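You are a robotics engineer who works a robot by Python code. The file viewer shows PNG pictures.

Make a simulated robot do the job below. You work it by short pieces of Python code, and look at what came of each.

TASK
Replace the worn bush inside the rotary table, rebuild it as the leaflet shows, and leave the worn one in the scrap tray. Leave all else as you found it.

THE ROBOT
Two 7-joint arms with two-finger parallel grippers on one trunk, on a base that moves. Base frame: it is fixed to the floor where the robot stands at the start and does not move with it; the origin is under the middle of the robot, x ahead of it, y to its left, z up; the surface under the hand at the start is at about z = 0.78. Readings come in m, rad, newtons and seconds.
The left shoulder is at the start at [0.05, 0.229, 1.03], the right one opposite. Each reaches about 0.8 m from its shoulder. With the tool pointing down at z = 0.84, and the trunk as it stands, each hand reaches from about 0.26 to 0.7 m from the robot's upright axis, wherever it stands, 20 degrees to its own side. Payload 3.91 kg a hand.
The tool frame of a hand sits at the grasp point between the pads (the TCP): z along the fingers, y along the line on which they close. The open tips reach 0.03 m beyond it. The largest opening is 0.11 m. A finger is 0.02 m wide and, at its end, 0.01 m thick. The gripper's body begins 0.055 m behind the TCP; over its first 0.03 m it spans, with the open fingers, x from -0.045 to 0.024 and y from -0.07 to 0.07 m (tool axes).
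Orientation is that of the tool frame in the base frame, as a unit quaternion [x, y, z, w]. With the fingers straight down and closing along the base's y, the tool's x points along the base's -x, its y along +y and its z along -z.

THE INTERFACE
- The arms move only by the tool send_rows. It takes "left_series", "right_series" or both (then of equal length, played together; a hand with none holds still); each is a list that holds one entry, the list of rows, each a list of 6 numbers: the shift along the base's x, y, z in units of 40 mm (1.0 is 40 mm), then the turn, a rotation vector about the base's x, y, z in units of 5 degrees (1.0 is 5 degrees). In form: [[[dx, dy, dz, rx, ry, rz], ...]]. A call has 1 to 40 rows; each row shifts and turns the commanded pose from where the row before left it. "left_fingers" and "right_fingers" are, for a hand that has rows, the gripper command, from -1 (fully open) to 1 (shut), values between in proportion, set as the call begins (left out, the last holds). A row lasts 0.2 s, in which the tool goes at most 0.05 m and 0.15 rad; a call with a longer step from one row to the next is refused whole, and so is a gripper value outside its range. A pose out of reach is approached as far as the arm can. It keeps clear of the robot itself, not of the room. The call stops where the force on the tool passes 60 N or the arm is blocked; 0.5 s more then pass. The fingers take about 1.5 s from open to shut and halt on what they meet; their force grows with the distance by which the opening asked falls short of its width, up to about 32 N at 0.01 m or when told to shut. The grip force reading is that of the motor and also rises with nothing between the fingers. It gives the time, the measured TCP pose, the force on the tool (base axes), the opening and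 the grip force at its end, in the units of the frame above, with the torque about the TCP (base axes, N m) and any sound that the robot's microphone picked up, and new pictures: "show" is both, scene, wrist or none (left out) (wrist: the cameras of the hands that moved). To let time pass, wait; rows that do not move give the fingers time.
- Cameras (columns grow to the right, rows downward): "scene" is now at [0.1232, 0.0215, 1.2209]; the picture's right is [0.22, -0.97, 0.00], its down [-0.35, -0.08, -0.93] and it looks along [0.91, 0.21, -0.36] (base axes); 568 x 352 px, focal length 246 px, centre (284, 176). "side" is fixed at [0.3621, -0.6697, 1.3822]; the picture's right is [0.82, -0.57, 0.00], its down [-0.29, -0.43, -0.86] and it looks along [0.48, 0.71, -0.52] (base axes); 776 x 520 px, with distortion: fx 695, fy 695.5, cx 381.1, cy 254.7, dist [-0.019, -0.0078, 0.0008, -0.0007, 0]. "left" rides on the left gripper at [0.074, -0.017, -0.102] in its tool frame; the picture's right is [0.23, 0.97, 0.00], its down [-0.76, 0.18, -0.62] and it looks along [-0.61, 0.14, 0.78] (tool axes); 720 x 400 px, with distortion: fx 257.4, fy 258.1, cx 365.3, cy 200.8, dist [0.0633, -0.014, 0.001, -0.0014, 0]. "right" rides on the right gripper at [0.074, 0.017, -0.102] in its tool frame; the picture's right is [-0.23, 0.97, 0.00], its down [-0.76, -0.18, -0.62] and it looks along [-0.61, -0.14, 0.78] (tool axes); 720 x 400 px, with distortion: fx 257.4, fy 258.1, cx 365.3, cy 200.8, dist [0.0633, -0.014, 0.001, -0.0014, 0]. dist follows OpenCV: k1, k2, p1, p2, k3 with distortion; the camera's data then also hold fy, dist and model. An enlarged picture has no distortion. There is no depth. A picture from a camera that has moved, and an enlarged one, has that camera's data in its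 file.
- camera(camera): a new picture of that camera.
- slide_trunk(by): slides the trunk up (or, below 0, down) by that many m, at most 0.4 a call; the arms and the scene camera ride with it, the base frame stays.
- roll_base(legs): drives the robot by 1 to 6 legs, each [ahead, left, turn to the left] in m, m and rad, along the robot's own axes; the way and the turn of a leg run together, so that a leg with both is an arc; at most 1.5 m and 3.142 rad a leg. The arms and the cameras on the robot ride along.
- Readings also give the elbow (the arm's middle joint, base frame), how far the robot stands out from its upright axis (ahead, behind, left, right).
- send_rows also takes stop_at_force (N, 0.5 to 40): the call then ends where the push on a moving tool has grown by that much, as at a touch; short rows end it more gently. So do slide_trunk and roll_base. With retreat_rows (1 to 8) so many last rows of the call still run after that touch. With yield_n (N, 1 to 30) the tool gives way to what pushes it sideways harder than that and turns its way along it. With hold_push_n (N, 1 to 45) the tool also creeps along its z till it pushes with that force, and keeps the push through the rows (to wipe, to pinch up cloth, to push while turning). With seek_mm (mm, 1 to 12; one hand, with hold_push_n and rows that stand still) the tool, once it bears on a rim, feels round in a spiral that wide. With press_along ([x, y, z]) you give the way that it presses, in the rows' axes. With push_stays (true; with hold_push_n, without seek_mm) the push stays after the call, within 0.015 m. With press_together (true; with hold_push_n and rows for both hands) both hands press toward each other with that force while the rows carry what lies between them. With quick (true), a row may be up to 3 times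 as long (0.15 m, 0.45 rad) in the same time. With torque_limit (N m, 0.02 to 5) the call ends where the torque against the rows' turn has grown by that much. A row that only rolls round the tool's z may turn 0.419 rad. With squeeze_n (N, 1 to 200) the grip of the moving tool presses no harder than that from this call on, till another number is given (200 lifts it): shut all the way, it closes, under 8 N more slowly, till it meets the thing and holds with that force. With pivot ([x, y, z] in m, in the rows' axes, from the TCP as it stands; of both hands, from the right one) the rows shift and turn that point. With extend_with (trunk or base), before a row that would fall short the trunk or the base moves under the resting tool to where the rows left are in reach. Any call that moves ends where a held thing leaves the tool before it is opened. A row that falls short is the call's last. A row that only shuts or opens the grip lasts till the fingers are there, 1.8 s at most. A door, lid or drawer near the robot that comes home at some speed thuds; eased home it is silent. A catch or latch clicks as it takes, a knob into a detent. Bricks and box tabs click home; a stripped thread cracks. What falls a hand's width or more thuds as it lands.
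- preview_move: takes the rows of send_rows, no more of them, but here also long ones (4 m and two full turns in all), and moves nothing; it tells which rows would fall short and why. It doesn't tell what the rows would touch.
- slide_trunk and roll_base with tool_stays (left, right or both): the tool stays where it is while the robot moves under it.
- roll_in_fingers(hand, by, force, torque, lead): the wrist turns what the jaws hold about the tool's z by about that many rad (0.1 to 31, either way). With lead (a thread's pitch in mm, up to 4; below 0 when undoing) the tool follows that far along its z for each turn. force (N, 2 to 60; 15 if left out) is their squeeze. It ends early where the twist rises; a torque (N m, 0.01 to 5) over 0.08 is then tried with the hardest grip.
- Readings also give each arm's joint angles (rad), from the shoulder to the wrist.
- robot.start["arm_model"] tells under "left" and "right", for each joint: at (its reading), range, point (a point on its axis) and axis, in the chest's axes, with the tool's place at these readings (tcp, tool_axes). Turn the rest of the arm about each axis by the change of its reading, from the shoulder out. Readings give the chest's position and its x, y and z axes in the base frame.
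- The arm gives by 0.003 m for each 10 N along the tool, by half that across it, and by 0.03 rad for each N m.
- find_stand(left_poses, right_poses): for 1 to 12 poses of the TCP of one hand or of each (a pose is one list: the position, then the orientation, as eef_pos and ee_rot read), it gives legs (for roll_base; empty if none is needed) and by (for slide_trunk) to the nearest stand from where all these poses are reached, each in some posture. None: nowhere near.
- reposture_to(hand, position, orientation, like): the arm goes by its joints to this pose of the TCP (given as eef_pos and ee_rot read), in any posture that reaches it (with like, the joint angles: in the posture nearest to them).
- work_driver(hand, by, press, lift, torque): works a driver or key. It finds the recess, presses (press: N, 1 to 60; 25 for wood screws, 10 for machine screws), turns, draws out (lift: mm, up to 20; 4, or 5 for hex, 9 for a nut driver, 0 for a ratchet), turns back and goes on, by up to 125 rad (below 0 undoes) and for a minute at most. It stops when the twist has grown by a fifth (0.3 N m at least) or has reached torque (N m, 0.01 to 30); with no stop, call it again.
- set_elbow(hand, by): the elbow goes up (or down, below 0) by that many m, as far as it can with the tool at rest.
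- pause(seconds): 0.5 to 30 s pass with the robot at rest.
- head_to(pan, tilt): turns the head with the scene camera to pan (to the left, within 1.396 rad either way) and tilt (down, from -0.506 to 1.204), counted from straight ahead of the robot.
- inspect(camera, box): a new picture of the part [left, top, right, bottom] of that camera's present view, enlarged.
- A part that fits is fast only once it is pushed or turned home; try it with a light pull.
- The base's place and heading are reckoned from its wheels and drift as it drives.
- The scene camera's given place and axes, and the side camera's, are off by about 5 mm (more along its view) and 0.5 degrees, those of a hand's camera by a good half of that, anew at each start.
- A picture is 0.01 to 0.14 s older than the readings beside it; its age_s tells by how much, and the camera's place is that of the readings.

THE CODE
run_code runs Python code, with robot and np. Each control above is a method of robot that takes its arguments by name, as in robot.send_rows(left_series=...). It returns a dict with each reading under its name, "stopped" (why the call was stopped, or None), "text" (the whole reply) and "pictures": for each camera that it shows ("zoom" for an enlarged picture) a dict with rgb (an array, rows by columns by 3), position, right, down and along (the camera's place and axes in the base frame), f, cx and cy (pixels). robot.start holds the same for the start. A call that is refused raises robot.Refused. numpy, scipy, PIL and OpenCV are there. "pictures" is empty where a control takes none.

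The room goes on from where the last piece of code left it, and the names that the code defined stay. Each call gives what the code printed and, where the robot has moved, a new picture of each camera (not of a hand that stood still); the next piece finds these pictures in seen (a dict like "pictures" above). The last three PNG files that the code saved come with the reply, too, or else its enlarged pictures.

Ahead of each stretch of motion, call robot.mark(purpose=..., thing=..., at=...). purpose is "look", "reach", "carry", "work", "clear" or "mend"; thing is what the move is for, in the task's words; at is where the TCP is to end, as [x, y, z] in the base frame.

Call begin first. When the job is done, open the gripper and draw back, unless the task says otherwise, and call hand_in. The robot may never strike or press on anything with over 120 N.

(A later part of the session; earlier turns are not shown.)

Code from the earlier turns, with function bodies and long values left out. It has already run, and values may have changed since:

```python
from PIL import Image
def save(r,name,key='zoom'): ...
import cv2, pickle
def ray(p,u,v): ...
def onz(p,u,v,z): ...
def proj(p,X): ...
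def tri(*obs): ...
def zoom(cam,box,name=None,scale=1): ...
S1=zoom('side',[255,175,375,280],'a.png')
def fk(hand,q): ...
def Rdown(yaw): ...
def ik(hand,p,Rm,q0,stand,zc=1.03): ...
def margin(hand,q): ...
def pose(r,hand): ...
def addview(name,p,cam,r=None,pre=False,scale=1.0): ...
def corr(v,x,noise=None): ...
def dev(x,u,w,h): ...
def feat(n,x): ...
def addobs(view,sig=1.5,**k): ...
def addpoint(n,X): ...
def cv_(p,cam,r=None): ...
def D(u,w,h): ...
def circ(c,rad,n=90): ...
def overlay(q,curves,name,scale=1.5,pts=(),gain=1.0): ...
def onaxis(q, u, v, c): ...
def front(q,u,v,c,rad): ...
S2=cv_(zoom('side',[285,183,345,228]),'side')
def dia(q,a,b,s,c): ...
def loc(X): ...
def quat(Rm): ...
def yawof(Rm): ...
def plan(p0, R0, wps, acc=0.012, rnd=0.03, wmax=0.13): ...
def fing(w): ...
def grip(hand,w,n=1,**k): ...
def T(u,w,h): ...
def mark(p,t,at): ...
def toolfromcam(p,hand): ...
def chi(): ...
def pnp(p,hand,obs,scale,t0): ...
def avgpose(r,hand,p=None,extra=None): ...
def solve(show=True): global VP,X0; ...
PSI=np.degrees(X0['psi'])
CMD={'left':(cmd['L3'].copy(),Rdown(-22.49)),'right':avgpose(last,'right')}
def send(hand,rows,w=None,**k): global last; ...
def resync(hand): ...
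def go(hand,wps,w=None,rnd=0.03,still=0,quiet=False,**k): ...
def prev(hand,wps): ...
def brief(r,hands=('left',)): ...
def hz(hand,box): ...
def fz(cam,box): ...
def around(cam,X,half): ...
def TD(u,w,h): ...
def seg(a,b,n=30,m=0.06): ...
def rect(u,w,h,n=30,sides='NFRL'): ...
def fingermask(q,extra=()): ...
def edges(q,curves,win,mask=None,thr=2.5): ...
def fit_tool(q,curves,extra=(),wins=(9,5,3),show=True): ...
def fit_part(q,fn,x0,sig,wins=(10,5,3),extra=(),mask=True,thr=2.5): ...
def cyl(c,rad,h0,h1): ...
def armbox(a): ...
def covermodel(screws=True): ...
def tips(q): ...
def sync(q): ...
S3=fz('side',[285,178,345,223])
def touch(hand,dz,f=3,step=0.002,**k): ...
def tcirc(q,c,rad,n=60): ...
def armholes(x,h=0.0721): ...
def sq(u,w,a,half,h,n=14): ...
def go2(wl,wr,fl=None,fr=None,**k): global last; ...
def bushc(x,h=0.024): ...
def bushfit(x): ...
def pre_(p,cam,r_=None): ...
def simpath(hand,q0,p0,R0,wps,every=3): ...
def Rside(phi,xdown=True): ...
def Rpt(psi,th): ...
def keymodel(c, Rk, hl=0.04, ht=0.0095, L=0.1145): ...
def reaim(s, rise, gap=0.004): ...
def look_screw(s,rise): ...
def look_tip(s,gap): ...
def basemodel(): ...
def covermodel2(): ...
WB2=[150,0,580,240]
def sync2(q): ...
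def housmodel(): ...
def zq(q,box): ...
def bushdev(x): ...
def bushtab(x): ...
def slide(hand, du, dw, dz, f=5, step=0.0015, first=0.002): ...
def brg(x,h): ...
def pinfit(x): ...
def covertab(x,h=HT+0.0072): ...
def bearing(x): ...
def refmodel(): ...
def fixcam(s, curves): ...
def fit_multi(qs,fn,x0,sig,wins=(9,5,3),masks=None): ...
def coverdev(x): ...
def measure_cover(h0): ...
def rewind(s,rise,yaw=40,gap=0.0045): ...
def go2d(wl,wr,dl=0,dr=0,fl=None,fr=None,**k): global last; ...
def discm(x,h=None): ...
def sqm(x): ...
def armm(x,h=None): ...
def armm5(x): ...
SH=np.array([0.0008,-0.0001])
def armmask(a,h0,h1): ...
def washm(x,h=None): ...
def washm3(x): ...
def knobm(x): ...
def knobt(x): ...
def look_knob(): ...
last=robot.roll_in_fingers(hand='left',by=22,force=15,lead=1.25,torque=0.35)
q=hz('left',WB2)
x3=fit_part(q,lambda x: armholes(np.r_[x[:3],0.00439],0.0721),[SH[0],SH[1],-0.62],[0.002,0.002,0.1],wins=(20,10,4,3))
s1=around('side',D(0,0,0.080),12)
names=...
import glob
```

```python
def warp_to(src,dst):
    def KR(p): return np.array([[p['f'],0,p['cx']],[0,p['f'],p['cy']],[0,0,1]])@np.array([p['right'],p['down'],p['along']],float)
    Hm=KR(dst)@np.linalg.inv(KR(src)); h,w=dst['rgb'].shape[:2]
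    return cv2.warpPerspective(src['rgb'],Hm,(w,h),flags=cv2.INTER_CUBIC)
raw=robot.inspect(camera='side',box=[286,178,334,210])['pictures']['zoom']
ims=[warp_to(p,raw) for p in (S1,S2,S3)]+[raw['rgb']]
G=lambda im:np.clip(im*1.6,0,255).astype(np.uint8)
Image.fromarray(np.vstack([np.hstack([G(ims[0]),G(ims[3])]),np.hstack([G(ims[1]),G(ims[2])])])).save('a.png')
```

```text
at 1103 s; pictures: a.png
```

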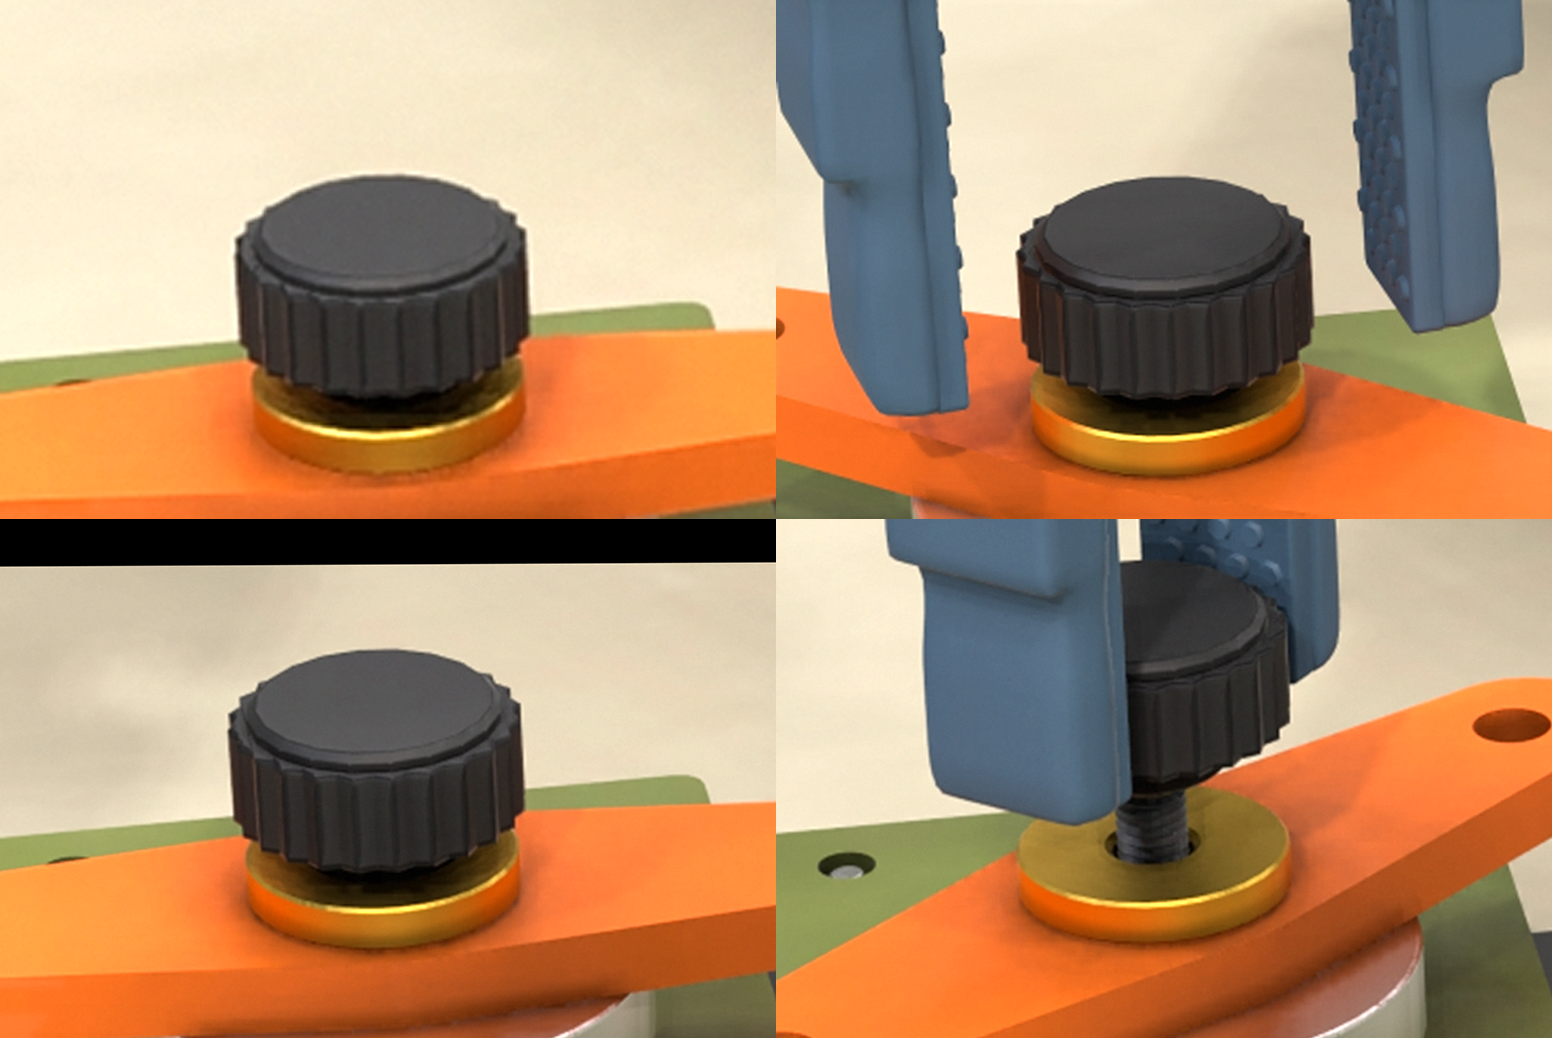

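```python
sync(q); a0=np.degrees(x3[2]); Ra=Rdown(PSI+a0)
tg=T(x3[0],x3[1],0.0668)
mark('reach','orange arm',tg)
go('left',[(T(x3[0],x3[1],0.079),Ra,0.01),(tg,None,0.006)],rnd=0.003)
q=hz('left',WB2); fit_tool(q,covermodel(),[cyl(D(0,0,0)[:2],0.032,0.052,0.065),armmask(-0.61,0.062,0.075)])
overlay(q,covermodel()+armholes(np.r_[x3,0.0044]),'a.png',1.4,gain=1.2)
s1=around('side',D(0,0,0.072),20); overlay(s1,[],'b.png',1.2)
```

```text
t=1105.6 left p=[0.8603 0.2599 0.8802] tips=[ 0.0015 -0.0003  0.0663] meas-cmd=[ 0.8  0.  -0.5] yaw=-57.3 z=[-0.0036 -0.0012 -1.    ] F=[0.0, -0.2, -0.1] T=[0.0, -0.02, 0.0] w=0.0484 g=0.0 stop=None
fit: tips=[ 0.8427 -0.0071 66.5047] yaw=-57.42 zaxis(dev)=[-0.0032 -0.003  -1.    ] n=155 med=0.24px true-cmd=[ 0.0952  0.1797 -0.2953]
at 1106 s; pictures: scene, left, side, a.png, b.png
```

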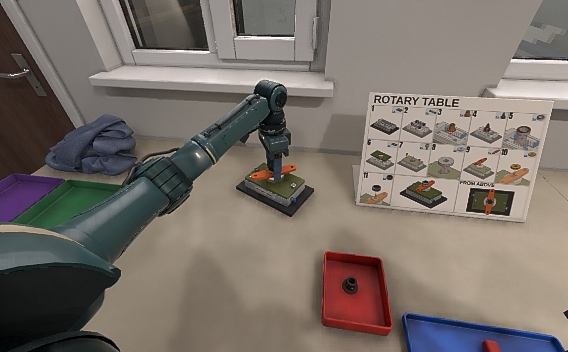

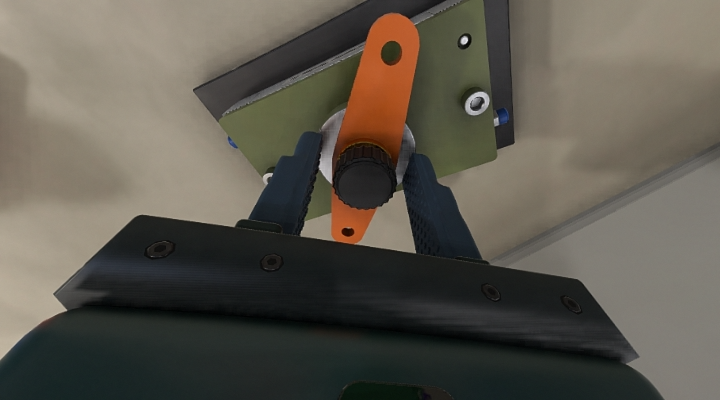

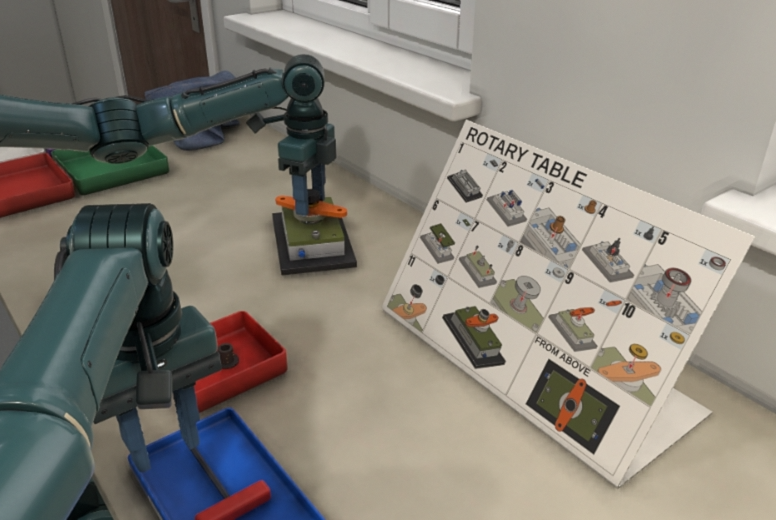

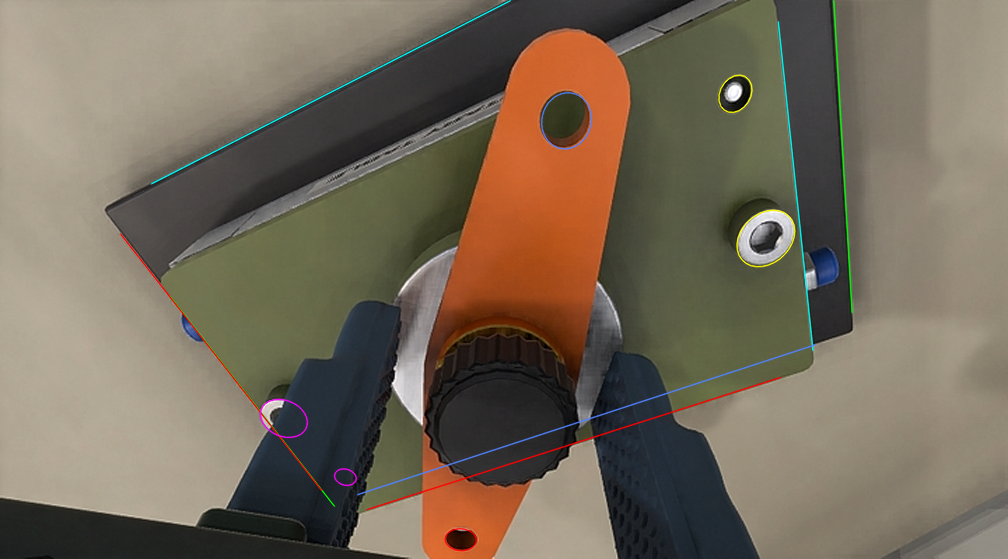

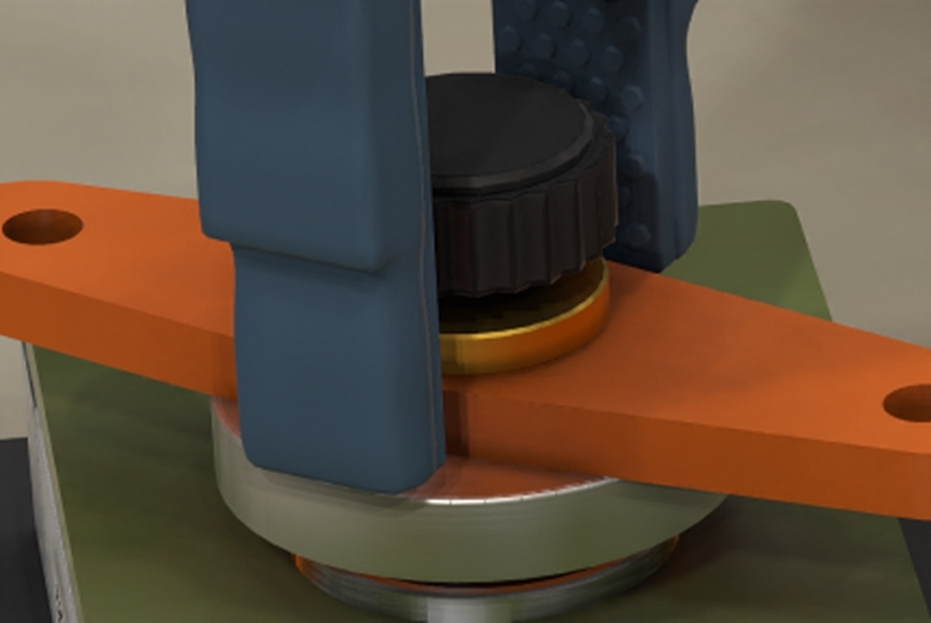

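```python
mark('work','orange arm',CMD['left'][0])
grip('left',0.0,2,squeeze_n=15)
n=8; r=send('left',[[0,0,0,0,0,-a0/n/5]]*n,torque_limit=0.35); brief(r,('left',))
q=hz('left',WB2); fit_tool(q,covermodel(),[cyl(D(0,0,0)[:2],0.032,0.052,0.065),armmask(0,0.062,0.075)])
x4=fit_part(q,lambda x: armholes(np.r_[x[:3],0.00439],0.0721),[SH[0],SH[1],0.0],[0.002,0.002,0.1],wins=(20,10,4,3))
print('arm',x4[:2]*1e3,np.degrees(x4[2]),q['pf'])
overlay(q,covermodel()+armholes([SH[0],SH[1],0,0.0044]),'a.png',1.4,gain=1.2)
```

```text
t=1106.7 left p=[0.8603 0.2599 0.8801] tips=[ 0.0015 -0.0003  0.0662] meas-cmd=[ 0.8 -0.1 -0.6] yaw=-57.3 z=[-0.0039 -0.0014 -1.    ] F=[1.3, -0.8, 0.4] T=[-0.01, 0.01, 0.0] w=0.0349 g=15.0 stop=None
  >> left_mean force: [-0.19, 0.1, 0.1]
t=1108.6 left p=[0.8601 0.2601 0.8808] tips=[ 0.0013 -0.0002  0.0668] meas-cmd=[0.6 0.1 0. ] yaw=-23.1 z=[-0.0016 -0.0029 -1.    ] F=[-0.6, 0.3, 0.7] T=[-0.01, -0.04, -0.08] w=0.0349 g=14.2 stop=None
fit: tips=[ 0.6458  0.3104 66.5133] yaw=-23.28 zaxis(dev)=[-0.0015 -0.0057 -1.    ] n=214 med=0.31px true-cmd=[-0.1016  0.4971 -0.2867]
arm [ 0.4542 -0.0145] -0.6399886714579271 (40, 0.01)
at 1109 s; pictures: scene, left, side, a.png
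```

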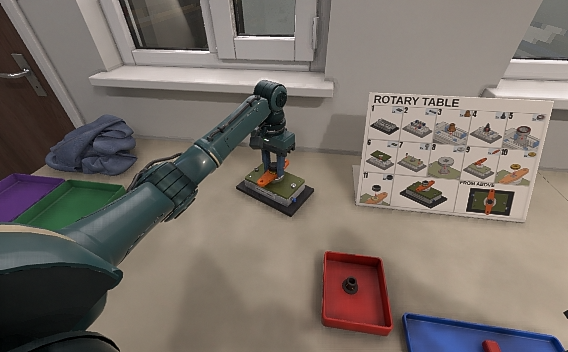

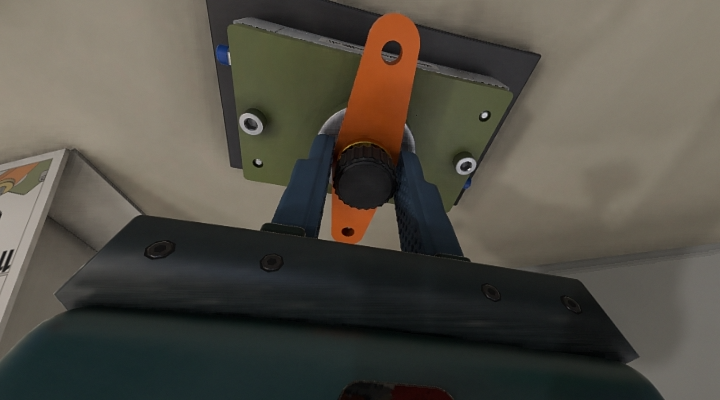

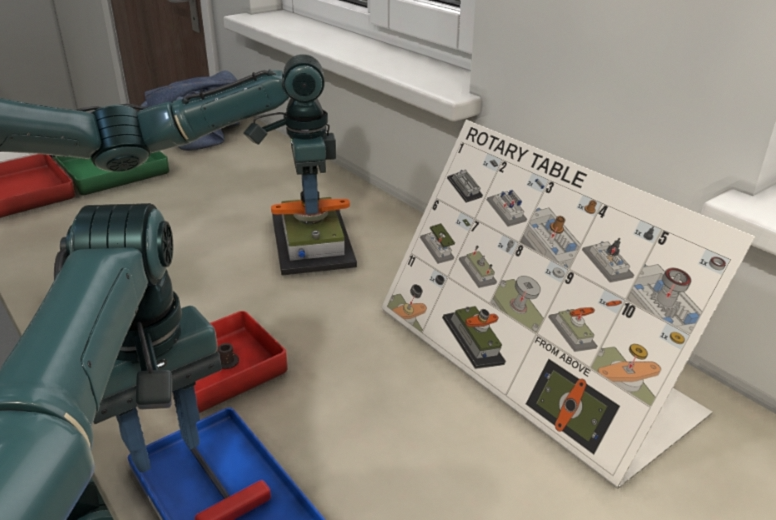

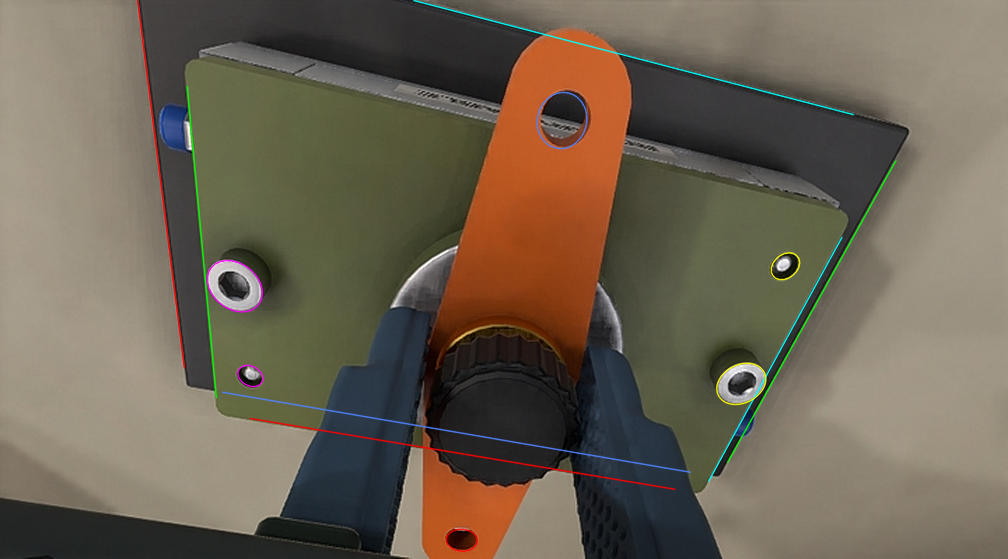

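```python
p0=CMD['left'][0]; home_l=np.array([0.66,0.42,0.99])
mark('clear','rotary table',home_l)
grip('left',0.056,1)
go('left',[(p0+[0,0,0.075],None,0.025),(home_l,None,0.04)],rnd=0.035)
rawS=robot.inspect(camera='side',box=[235,178,385,278])['pictures']['zoom']
Image.fromarray(np.vstack([warp_to(S1,rawS),rawS['rgb']])).save('a.png')
s2=around('scene',D(0,0,0.05),36); overlay(s2,[],'b.png',1.8)
```

```text
t=1109.4 left p=[0.8601 0.2601 0.8807] tips=[ 0.0013 -0.0002  0.0668] meas-cmd=[ 0.6  0.1 -0. ] yaw=-23.0 z=[-0.0028 -0.0036 -1.    ] F=[1.0, -0.5, -0.3] T=[0.02, 0.0, 0.0] w=0.0555 g=0.1 stop=None
  >> left_mean force: [-0.05, -0.12, -0.15]
t=1112.2 left p=[0.6608 0.419  0.9903] tips=[-0.2435  0.0703  0.1764] meas-cmd=[ 1.2 -0.6  0.3] yaw=-23.1 z=[ 0.0027 -0.0017 -1.    ] F=[0.1, -0.8, -0.5] T=[-0.04, -0.01, -0.02] w=0.0555 g=0.0 stop=None
at 1112 s; pictures: scene, left, side, a.png, b.png
```

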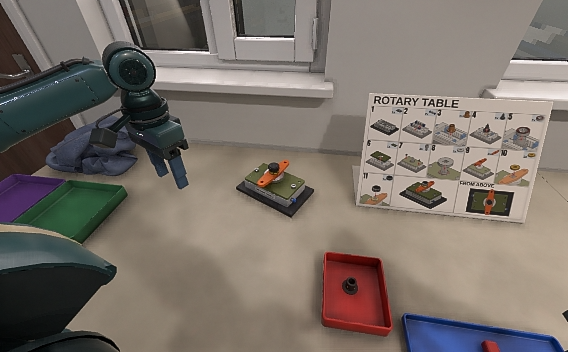

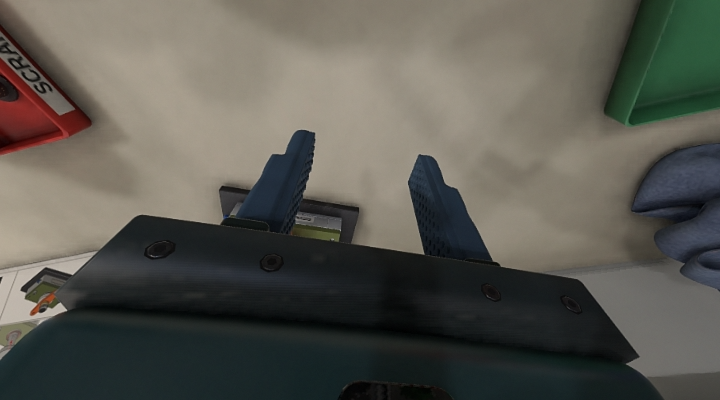

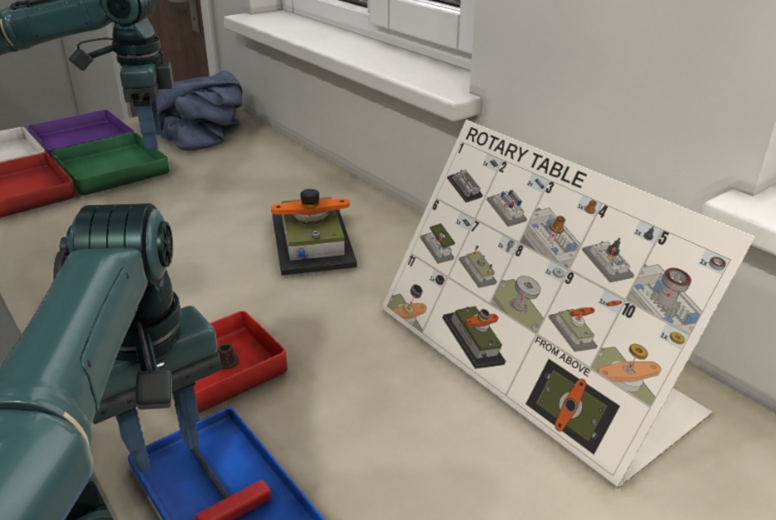

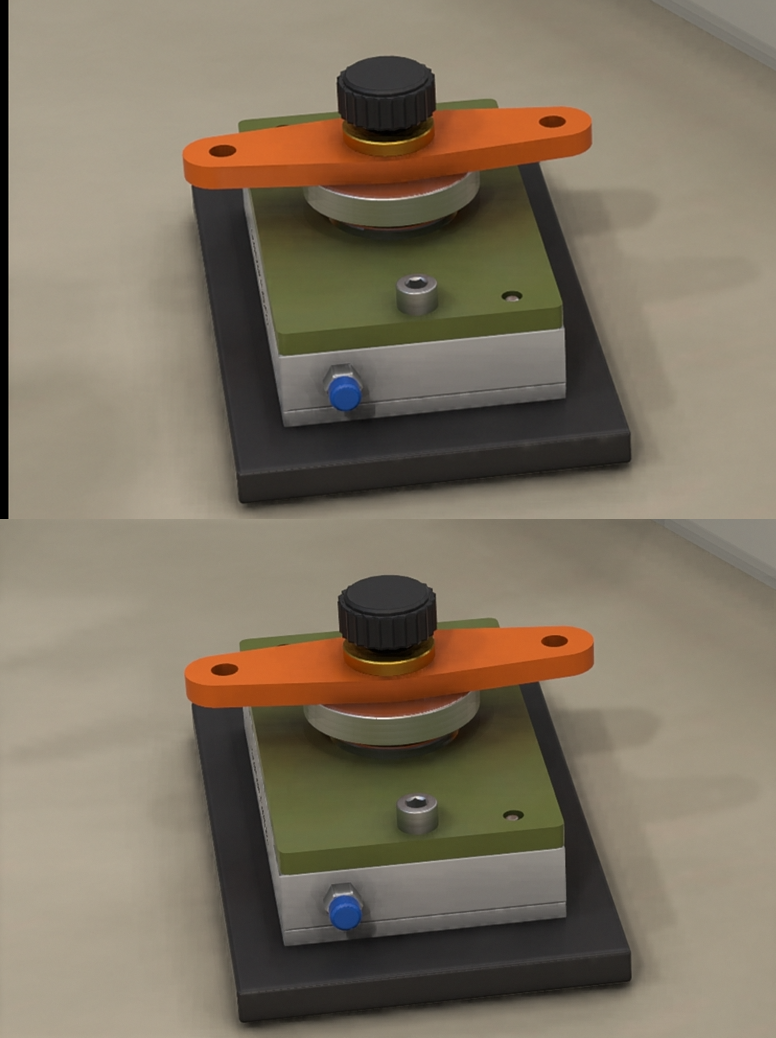

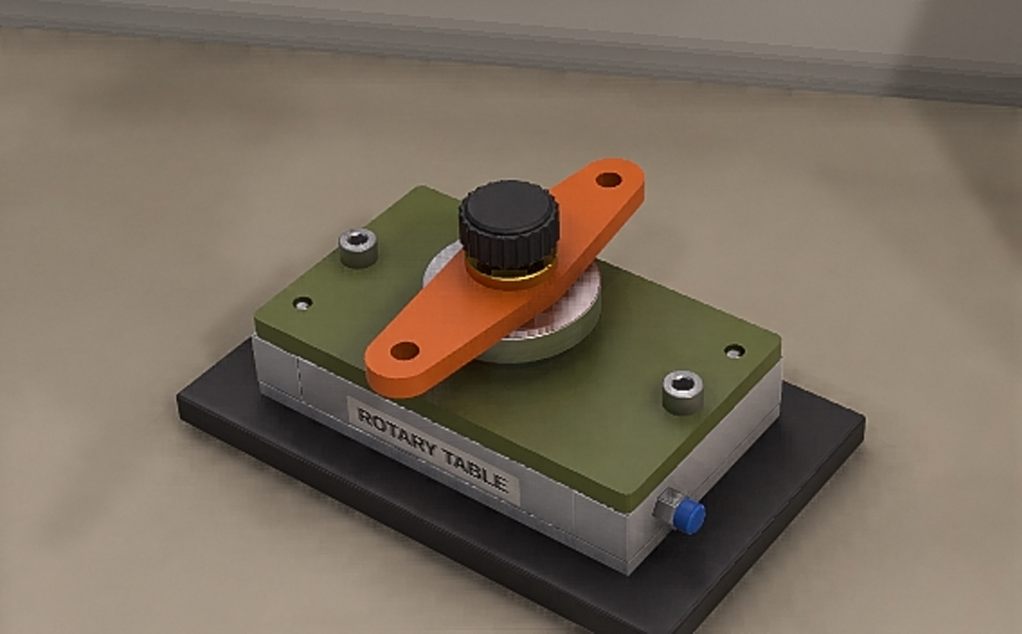

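```python
now=robot.camera(camera='side')['pictures']['side']['rgb']
Image.fromarray(np.vstack([robot.start['pictures']['side']['rgb'],now])).save('a.png')
z=robot.inspect(camera='scene',box=[280,236,468,352])['pictures']['zoom']['rgb']; Image.fromarray(z).save('b.png')
z=robot.inspect(camera='side',box=[375,110,765,495])['pictures']['zoom']['rgb']; Image.fromarray(z).save('c.png')
```

```text
at 1112 s; pictures: a.png, b.png, c.png
```

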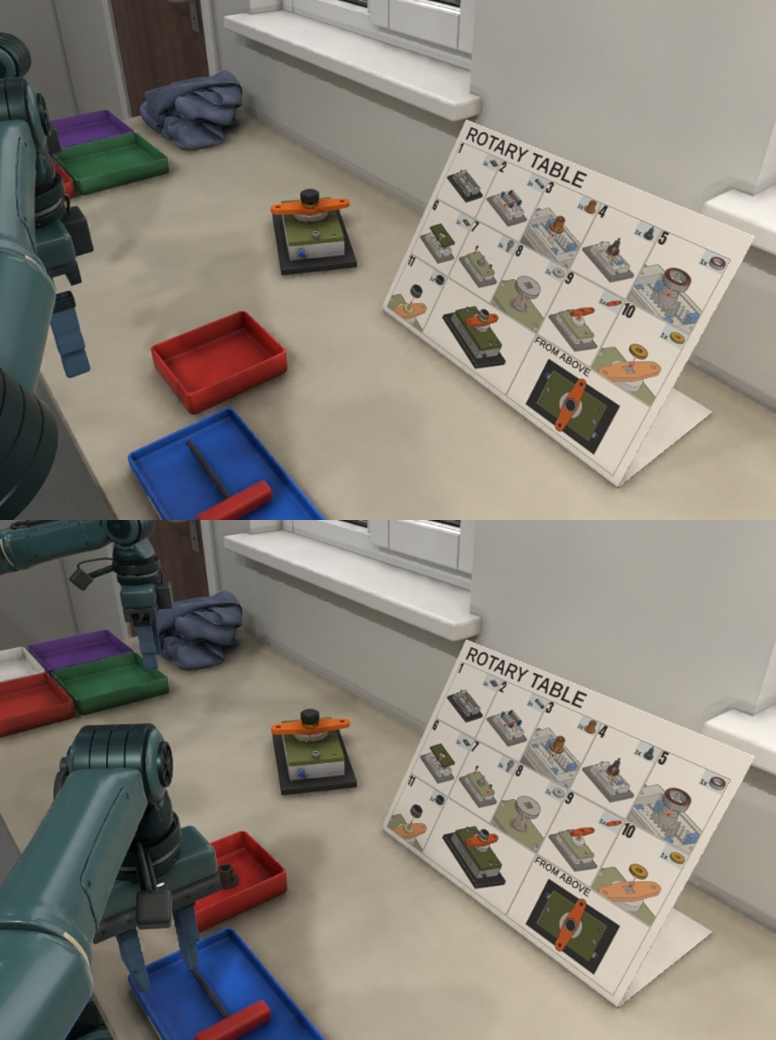

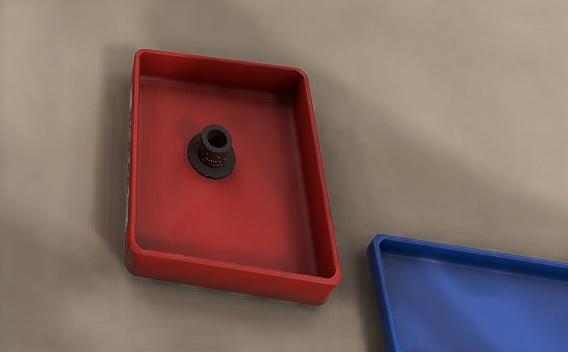

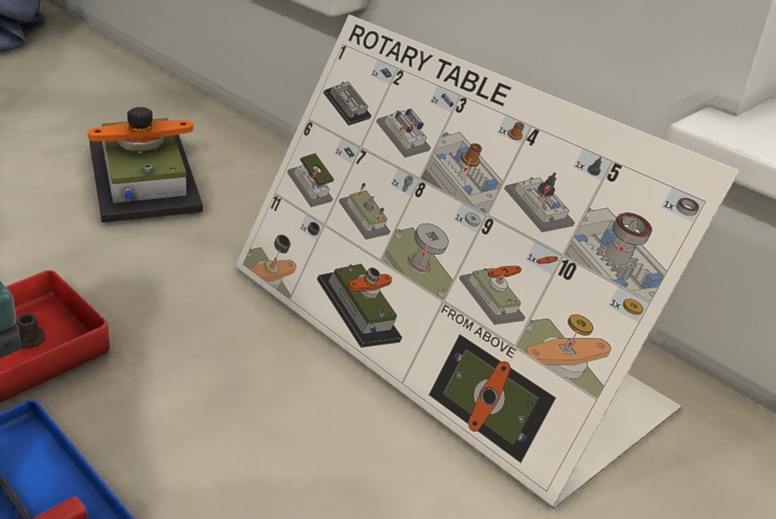

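Request:
hand_in()

```text
Handed in.
```

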